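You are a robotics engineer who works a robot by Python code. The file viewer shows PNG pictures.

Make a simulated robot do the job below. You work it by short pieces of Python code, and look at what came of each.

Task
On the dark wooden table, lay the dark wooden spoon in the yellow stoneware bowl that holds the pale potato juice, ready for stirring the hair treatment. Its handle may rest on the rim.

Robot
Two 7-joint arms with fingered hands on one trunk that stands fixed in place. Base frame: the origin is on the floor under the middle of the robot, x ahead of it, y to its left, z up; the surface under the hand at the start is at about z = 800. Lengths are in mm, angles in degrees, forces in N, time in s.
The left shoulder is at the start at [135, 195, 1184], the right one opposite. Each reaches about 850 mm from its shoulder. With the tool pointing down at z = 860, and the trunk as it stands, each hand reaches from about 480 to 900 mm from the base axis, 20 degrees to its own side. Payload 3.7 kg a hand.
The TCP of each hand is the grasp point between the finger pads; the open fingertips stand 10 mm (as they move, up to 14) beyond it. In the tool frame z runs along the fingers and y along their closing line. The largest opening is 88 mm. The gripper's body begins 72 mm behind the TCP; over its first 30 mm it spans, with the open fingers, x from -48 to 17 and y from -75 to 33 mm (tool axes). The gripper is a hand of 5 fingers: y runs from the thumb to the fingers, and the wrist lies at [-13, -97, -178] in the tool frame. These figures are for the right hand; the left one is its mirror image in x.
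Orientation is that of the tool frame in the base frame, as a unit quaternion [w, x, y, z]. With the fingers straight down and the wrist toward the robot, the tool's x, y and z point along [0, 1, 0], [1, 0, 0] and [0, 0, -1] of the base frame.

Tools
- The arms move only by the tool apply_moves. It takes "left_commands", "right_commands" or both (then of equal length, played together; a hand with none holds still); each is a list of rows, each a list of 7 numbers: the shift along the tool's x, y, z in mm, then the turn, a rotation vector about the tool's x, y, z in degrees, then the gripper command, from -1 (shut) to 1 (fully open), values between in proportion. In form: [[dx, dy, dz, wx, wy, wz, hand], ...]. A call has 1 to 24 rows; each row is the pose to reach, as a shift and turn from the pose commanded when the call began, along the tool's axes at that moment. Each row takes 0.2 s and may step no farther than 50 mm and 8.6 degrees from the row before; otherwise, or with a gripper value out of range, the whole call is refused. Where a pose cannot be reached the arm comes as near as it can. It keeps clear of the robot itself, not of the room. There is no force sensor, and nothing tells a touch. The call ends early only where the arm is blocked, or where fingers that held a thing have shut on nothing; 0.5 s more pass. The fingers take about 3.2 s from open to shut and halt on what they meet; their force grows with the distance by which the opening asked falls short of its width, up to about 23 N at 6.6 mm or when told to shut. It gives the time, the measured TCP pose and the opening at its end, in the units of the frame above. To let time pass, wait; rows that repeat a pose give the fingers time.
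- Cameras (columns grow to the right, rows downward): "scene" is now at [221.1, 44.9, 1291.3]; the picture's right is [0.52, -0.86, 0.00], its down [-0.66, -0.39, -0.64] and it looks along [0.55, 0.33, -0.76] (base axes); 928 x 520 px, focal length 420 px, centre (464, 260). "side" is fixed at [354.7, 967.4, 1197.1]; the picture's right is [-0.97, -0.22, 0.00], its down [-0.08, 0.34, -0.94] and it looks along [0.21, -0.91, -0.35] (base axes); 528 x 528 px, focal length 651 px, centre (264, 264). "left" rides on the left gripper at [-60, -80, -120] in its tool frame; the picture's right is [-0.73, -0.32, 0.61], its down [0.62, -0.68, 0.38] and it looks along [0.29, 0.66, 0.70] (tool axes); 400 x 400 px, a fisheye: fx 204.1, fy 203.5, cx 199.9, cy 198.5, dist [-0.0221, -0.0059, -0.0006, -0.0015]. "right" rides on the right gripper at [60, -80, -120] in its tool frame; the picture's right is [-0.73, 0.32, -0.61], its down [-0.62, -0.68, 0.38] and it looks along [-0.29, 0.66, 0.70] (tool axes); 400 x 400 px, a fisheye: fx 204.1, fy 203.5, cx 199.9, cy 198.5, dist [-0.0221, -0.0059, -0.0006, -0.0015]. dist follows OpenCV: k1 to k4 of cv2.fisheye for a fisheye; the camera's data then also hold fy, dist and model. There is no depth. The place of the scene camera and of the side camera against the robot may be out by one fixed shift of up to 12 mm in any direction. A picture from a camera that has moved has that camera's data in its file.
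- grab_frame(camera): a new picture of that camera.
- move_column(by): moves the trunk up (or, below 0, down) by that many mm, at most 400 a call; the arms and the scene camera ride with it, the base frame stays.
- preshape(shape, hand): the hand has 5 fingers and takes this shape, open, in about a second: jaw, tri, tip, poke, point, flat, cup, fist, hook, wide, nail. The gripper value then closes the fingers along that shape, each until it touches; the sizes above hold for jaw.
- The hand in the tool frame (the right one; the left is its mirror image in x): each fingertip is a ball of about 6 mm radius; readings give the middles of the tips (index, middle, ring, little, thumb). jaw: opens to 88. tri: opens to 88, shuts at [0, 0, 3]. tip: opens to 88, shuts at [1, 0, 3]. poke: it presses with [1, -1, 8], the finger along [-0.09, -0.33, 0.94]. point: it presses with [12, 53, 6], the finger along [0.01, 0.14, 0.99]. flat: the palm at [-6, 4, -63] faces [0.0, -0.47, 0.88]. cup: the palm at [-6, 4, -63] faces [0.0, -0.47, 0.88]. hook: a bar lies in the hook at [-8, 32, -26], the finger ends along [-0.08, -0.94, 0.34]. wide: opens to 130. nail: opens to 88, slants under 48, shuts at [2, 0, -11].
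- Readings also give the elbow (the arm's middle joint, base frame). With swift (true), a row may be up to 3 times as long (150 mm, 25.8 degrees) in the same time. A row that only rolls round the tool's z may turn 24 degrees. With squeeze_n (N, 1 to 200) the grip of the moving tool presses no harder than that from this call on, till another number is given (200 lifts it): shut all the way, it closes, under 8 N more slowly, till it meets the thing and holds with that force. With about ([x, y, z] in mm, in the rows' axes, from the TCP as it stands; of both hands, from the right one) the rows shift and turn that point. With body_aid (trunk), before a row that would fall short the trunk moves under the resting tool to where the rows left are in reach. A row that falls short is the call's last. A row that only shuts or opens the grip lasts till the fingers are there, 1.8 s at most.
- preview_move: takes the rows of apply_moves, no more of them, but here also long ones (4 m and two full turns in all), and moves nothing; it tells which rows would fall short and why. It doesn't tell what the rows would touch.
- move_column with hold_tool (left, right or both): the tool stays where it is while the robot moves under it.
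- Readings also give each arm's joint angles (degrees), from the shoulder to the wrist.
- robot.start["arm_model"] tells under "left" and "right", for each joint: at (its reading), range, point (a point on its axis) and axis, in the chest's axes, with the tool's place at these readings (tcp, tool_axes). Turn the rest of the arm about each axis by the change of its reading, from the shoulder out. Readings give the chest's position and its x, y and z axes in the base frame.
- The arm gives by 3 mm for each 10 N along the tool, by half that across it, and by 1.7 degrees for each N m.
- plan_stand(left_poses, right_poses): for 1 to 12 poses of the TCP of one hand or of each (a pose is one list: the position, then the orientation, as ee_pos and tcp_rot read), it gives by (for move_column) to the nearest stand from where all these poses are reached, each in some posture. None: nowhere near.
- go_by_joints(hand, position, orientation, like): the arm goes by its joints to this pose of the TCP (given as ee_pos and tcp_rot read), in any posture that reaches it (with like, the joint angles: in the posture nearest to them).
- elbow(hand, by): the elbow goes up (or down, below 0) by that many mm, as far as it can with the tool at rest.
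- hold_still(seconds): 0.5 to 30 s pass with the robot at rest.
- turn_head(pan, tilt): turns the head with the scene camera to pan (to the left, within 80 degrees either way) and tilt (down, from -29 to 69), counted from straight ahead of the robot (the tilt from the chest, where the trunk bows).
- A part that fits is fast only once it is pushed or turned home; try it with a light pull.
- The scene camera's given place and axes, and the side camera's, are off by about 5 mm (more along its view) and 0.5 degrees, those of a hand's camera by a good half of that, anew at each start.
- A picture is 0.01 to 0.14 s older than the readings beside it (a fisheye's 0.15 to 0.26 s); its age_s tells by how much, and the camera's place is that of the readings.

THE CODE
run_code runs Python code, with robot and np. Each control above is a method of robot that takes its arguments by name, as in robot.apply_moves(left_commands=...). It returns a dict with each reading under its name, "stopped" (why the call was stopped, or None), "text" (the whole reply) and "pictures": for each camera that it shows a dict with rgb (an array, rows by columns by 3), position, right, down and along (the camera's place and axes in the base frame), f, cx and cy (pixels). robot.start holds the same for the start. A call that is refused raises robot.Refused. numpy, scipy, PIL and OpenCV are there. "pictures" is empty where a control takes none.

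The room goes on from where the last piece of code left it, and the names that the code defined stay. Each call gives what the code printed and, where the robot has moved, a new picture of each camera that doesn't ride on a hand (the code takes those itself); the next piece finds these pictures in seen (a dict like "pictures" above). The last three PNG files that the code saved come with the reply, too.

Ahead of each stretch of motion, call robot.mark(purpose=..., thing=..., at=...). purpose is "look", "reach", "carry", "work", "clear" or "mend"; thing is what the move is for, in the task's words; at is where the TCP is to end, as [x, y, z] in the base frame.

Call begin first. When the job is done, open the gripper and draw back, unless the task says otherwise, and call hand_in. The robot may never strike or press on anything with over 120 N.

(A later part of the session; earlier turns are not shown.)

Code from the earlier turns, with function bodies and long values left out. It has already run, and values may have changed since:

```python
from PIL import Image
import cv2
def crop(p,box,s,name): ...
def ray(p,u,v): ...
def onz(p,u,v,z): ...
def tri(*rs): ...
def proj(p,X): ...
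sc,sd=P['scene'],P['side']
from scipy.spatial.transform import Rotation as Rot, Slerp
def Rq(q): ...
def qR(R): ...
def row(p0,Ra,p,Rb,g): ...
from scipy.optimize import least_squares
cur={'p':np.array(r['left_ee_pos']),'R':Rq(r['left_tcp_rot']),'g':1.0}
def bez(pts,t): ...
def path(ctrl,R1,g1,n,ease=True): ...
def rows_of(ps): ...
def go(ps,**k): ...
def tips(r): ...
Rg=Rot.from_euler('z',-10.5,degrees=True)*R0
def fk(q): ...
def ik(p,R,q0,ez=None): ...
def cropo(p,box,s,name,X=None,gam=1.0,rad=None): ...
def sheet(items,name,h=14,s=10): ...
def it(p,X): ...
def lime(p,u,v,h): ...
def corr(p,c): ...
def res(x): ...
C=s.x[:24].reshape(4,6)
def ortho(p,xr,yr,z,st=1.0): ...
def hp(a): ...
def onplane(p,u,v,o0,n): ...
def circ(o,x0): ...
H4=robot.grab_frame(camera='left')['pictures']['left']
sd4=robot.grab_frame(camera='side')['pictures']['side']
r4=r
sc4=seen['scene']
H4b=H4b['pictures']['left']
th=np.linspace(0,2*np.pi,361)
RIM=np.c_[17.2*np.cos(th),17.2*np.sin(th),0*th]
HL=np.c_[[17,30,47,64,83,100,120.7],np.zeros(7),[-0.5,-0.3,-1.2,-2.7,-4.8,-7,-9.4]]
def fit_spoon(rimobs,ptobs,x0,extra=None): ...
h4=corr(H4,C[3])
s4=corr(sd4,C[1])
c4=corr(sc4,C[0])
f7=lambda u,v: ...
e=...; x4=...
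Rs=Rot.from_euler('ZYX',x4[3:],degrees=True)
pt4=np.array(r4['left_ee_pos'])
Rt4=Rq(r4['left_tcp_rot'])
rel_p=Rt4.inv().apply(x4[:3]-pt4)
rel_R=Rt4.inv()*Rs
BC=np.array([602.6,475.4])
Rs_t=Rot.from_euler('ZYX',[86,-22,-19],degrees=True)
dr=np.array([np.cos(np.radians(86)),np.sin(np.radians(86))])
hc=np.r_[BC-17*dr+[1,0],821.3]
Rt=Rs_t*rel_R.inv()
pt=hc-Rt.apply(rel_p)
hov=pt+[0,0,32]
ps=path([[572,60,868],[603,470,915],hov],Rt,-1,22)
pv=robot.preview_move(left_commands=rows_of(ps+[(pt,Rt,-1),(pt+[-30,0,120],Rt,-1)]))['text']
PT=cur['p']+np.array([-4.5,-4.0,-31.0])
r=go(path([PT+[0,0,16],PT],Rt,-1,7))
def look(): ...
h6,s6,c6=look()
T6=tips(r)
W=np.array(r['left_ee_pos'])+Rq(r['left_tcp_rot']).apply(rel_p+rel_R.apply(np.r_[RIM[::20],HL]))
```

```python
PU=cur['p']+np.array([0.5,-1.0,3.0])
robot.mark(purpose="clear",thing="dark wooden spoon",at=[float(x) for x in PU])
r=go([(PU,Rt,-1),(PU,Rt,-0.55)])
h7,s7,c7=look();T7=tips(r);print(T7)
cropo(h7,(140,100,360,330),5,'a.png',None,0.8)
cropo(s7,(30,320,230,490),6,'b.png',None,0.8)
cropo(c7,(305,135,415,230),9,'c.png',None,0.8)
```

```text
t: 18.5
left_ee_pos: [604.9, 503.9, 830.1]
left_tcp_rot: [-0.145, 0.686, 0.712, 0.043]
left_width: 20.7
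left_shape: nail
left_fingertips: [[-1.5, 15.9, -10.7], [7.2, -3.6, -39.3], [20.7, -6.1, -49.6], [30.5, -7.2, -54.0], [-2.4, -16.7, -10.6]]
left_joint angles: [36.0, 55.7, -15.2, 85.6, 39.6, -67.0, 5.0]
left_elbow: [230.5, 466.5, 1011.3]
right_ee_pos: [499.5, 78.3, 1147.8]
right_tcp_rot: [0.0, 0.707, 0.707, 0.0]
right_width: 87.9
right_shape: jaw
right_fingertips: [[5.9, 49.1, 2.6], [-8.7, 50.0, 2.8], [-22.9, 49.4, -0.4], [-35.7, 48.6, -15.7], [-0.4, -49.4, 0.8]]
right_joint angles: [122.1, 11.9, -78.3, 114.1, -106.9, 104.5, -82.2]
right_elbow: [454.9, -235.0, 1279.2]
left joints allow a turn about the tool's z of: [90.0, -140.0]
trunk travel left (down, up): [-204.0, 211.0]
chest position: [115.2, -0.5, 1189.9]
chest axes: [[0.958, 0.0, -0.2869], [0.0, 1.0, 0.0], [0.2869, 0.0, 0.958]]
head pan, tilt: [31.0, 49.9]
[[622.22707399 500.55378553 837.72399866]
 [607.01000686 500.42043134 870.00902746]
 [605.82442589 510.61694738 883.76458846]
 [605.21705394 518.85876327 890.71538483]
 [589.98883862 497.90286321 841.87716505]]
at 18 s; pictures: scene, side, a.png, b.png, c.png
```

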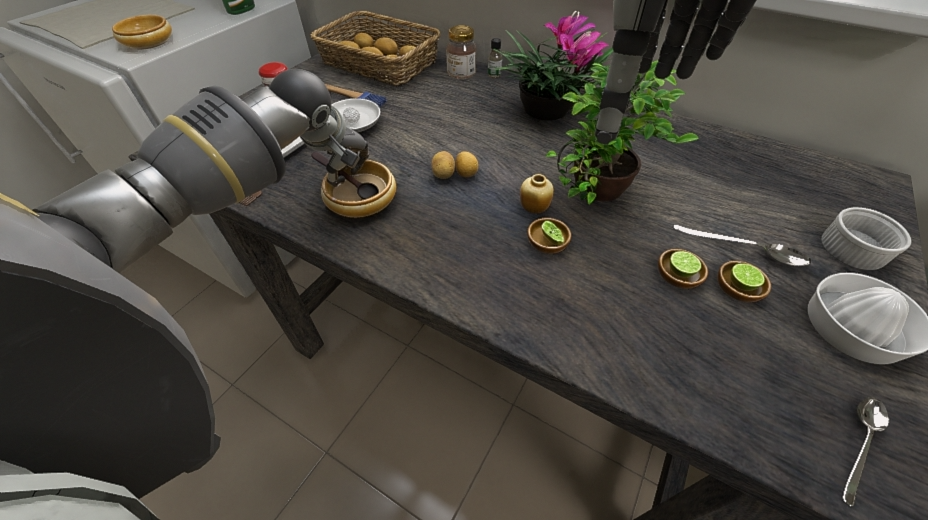

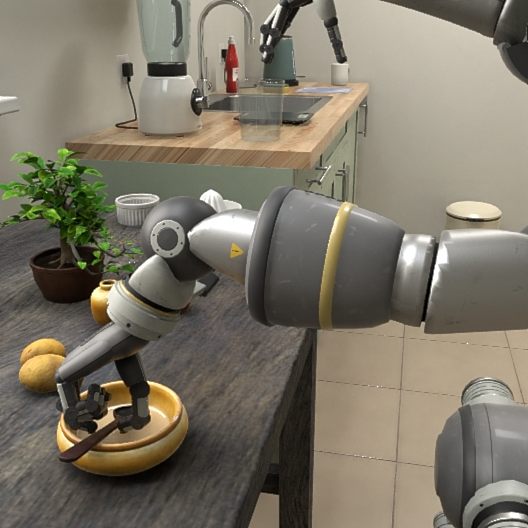

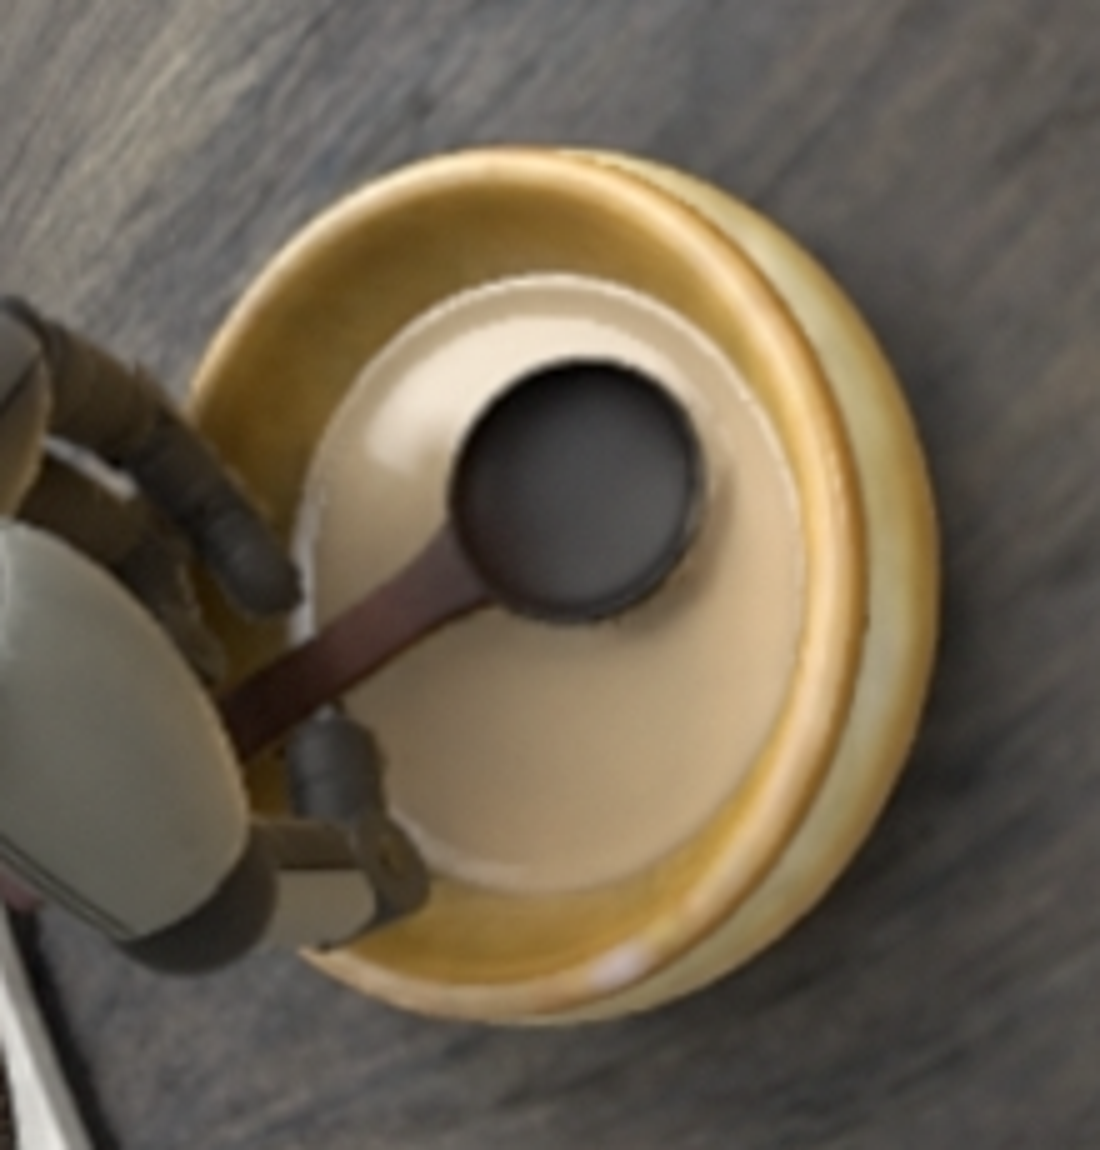

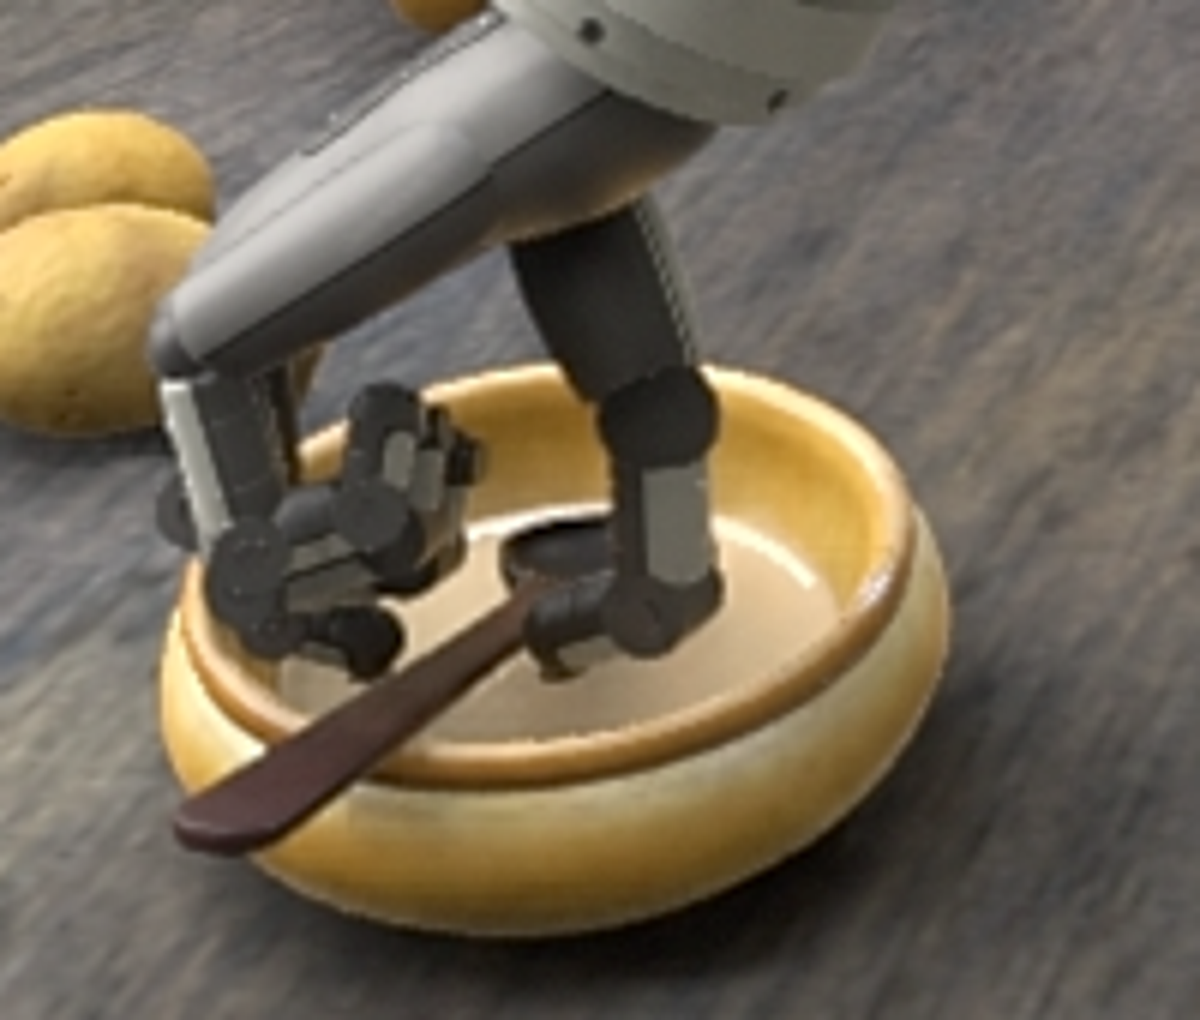

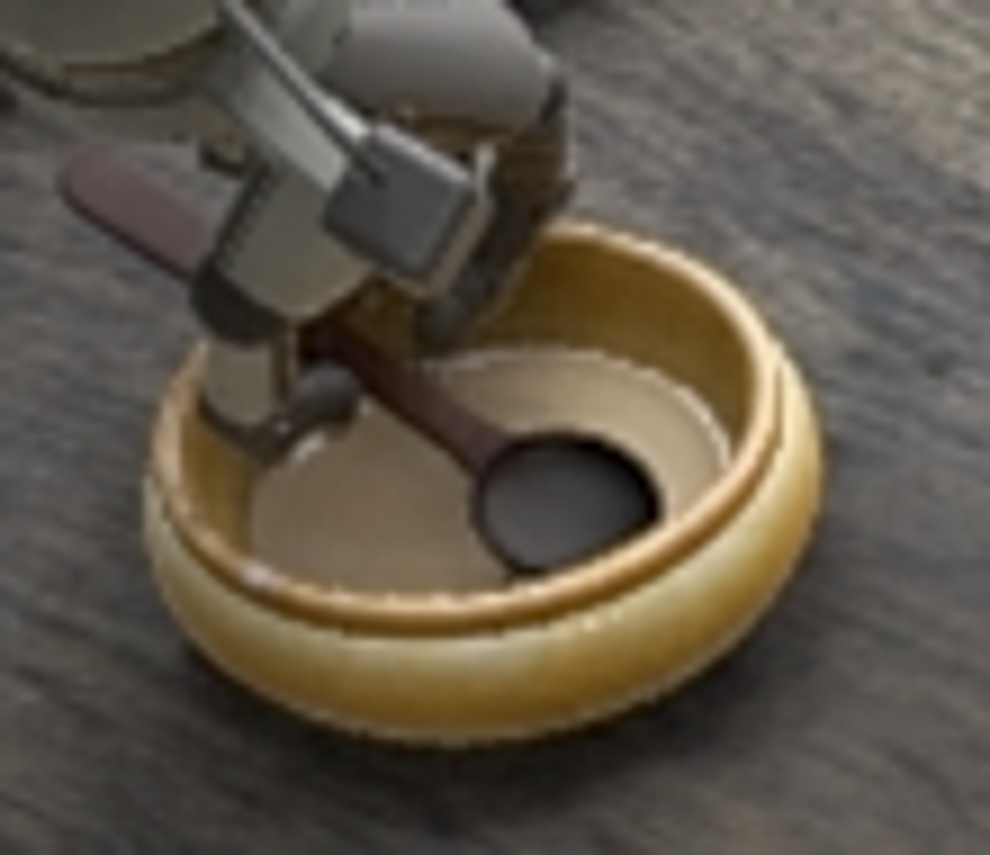

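```python
E=[530,495,990]
robot.mark(purpose="clear",thing="dark wooden spoon",at=E)
ps=path([cur['p']+[5,-8,95],E],Rt,-0.55,13)
z0=cur['p'][2]
ps=[(p,R,float(np.interp(i,[3,12],[-0.55,1]))) for i,(p,R,g) in enumerate(ps)]
print([(p.round().tolist(),round(g,2)) for p,R,g in ps])
pv=robot.preview_move(left_commands=rows_of(ps))['text'];print(pv)
if pv.startswith('every'):
    r=go(ps)
    h8,s8,c8=look()
    cropo(h8,(120,100,360,340),4,'a.png',None,0.8)
    cropo(s8,(30,350,230,490),6,'b.png',None,0.8)
    cropo(c8,(305,135,415,230),9,'c.png',None,0.8)
```

```text
[([606.0, 503.0, 834.0], -0.55), ([606.0, 502.0, 844.0], -0.55), ([605.0, 501.0, 860.0], -0.55), ([603.0, 500.0, 877.0], -0.55), ([598.0, 498.0, 895.0], -0.38), ([592.0, 497.0, 912.0], -0.21), ([584.0, 497.0, 928.0], -0.03), ([575.0, 496.0, 944.0], 0.14), ([564.0, 495.0, 958.0], 0.31), ([551.0, 495.0, 971.0], 0.48), ([540.0, 495.0, 982.0], 0.66), ([532.0, 495.0, 988.0], 0.83), ([530.0, 495.0, 990.0], 1.0)]
every row is in reach
left fingertips at the last pose, as now bent (base frame): [[547.0, 493.0, 997.0], [532.0, 493.0, 1030.0], [531.0, 504.0, 1042.0], [530.0, 512.0, 1050.0], [515.0, 491.0, 1001.0]]
t: 21.6
left_ee_pos: [529.1, 496.7, 988.7]
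left_tcp_rot: [-0.145, 0.686, 0.712, 0.041]
left_width: 74.9
left_shape: nail
left_fingertips: [[0.5, 44.9, 3.2], [6.0, -3.6, -38.8], [21.7, -6.6, -47.4], [31.2, -6.3, -51.6], [-0.3, -45.8, 1.2]]
left_joint angles: [17.4, 74.9, 9.7, 109.8, 56.9, -81.0, 13.2]
left_elbow: [164.9, 517.0, 1103.4]
right_ee_pos: [499.6, 78.3, 1147.6]
right_tcp_rot: [0.0, 0.707, 0.707, -0.001]
right_width: 87.9
right_shape: jaw
right_fingertips: [[5.9, 49.1, 2.6], [-8.7, 50.0, 2.8], [-22.9, 49.4, -0.4], [-35.7, 48.6, -15.7], [-0.4, -49.4, 0.8]]
right_joint angles: [122.0, 11.9, -78.4, 114.1, -106.9, 104.5, -82.2]
right_elbow: [454.9, -235.0, 1279.2]
left joints allow a turn about the tool's z of: [180.0, -60.0]
trunk travel left (down, up): [-204.0, 211.0]
chest position: [115.0, -0.5, 1190.1]
chest axes: [[0.9582, 0.0, -0.2862], [0.0, 1.0, 0.0], [0.2862, 0.0, 0.9582]]
head pan, tilt: [31.0, 49.9]
at 22 s; pictures: scene, side, a.png, b.png, c.png
```

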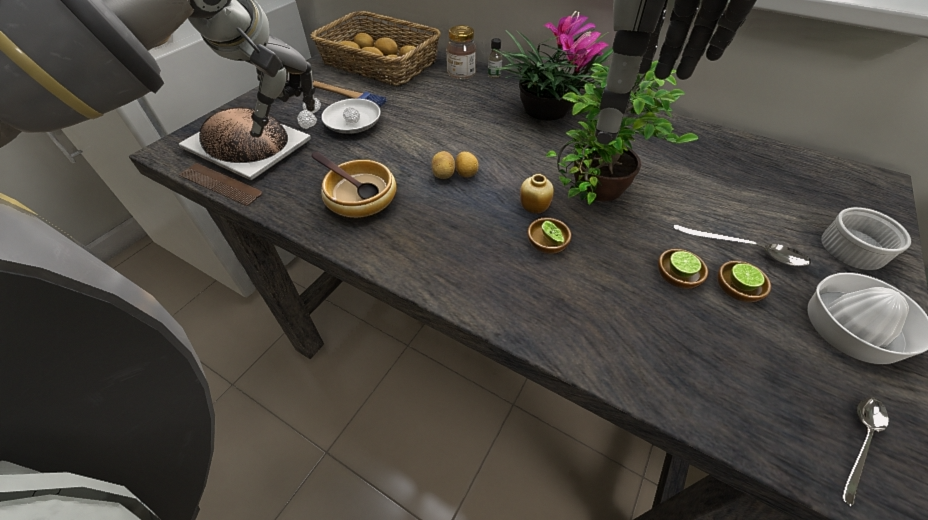

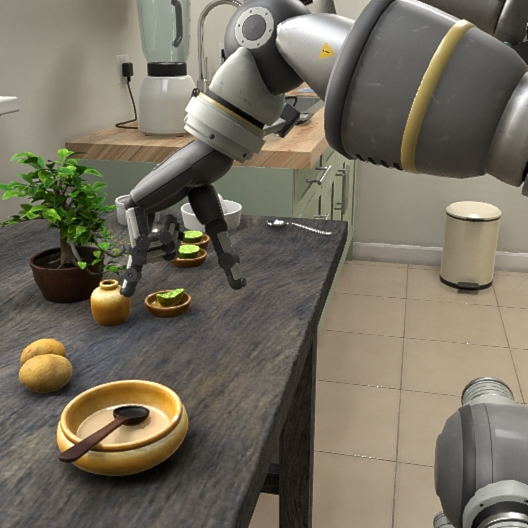

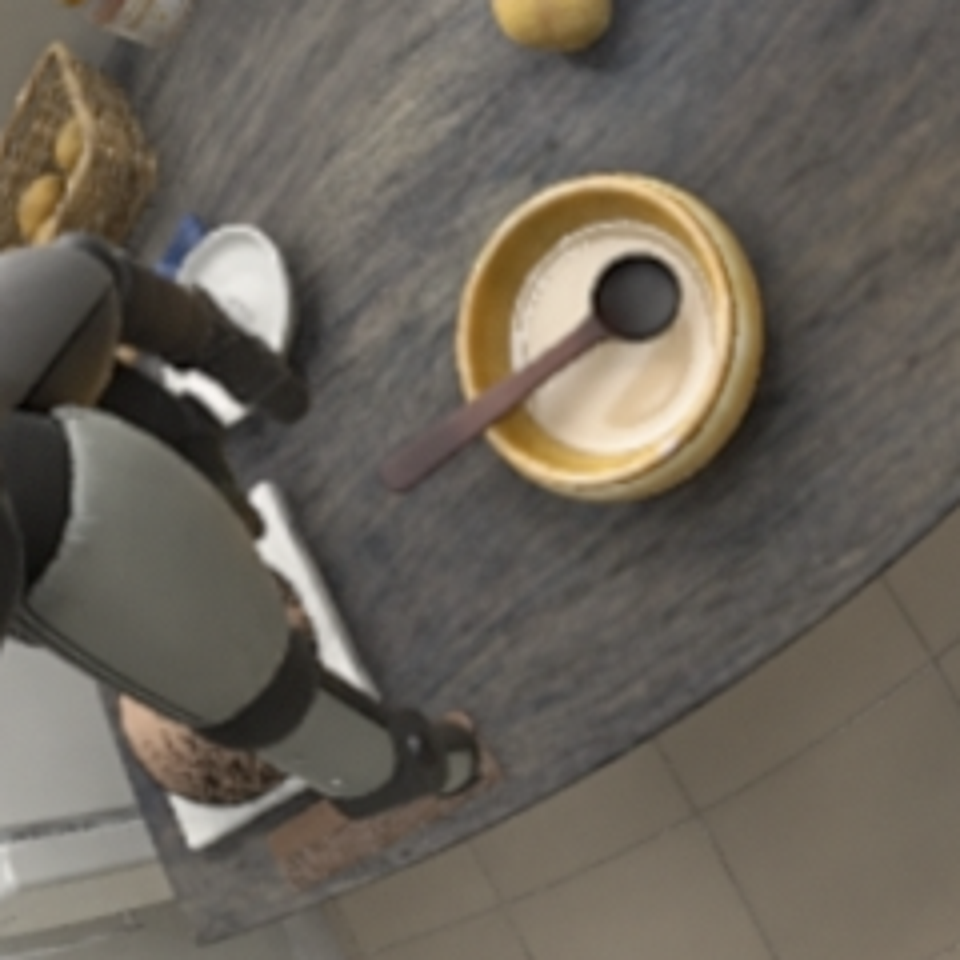

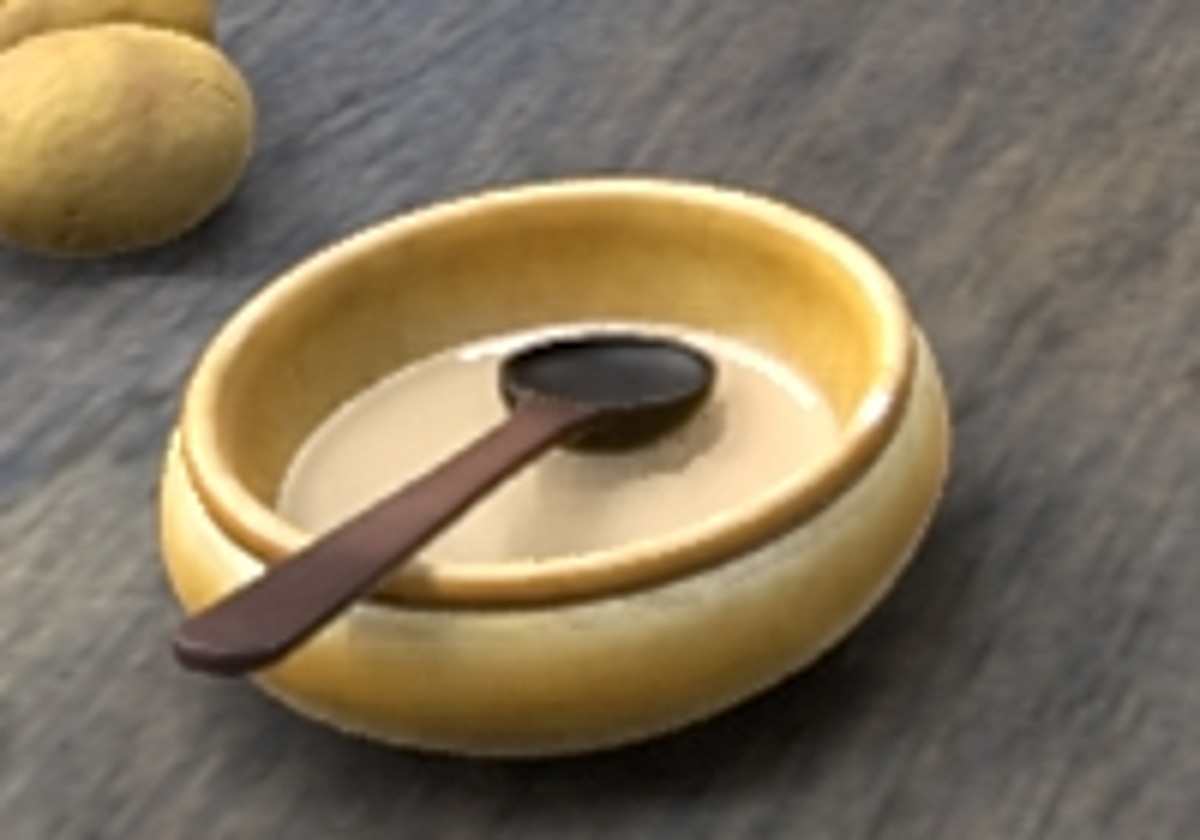

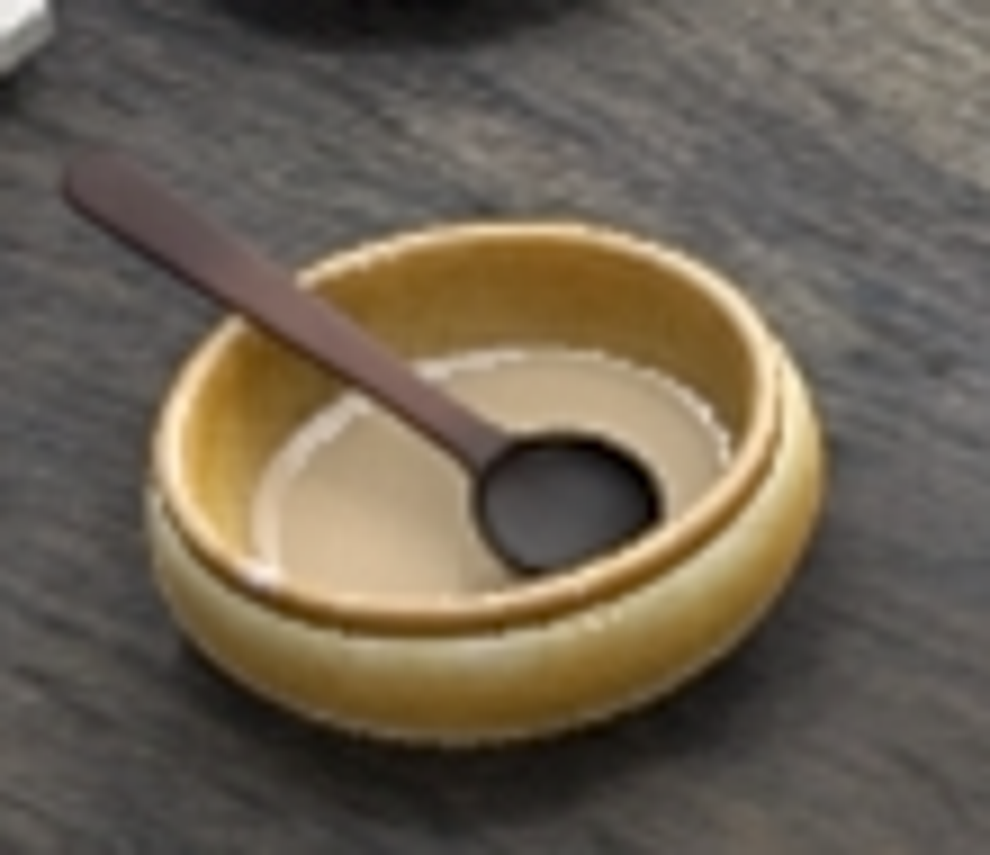

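```python
h9,s9,c9=look()
a=np.hstack([sd['rgb'][340:510,10:240],s9['rgb'][340:510,10:240]])
Image.fromarray(a).resize((a.shape[1]*3,a.shape[0]*3),Image.BICUBIC).save('a.png')
d=np.abs(cv2.GaussianBlur(sd['rgb'],(0,0),1).astype(int)-cv2.GaussianBlur(s9['rgb'],(0,0),1)).max(2)
Image.fromarray(np.clip(d*4,0,255).astype('uint8')).save('b.png')
print('head',tri(ray(s8,30+607/6,350+368/6),ray(h8,120+637/4,100+297/4),ray(c8,305+566/9,135+505/9)))
print('change since last',np.abs(s9['rgb'][380:480,50:195].astype(int)-s8['rgb'][380:480,50:195]).mean())
```

```text
head (array([602.1, 455.8, 827.4]), [np.float64(0.5), np.float64(0.8), np.float64(1.3)])
change since last 0.8784137931034482
at 22 s; pictures: a.png, b.png
```

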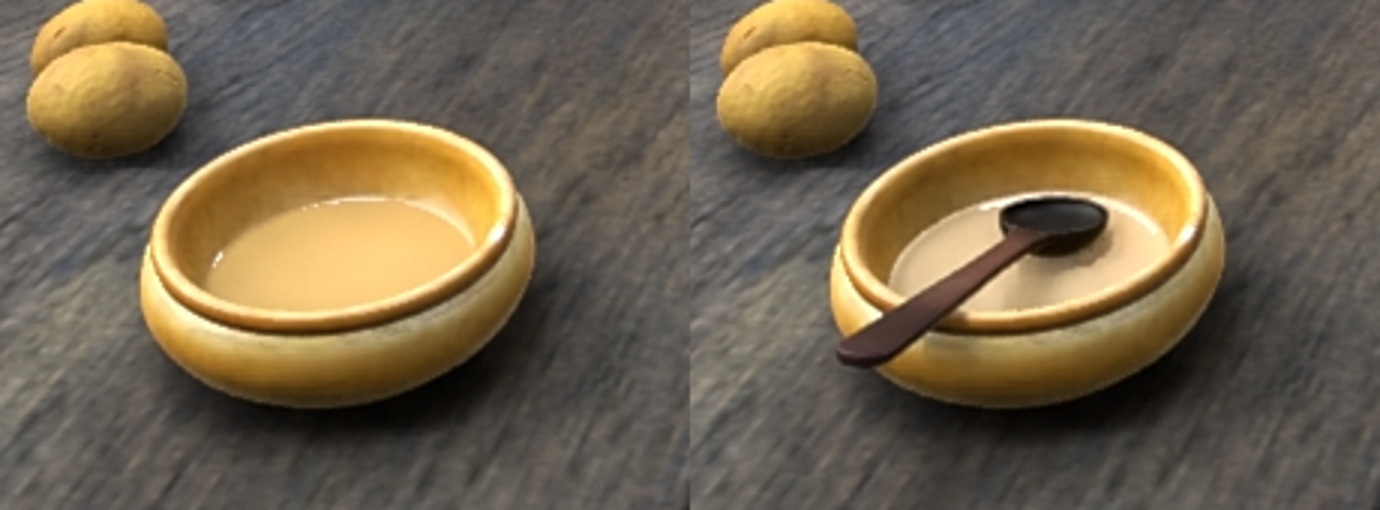

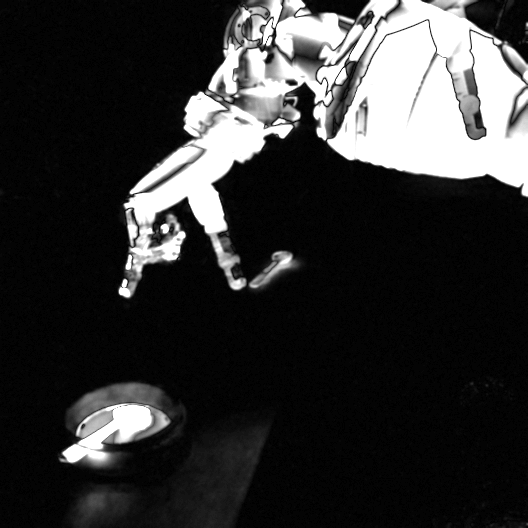

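Request:
hand_in()

```text
Handed in.
```

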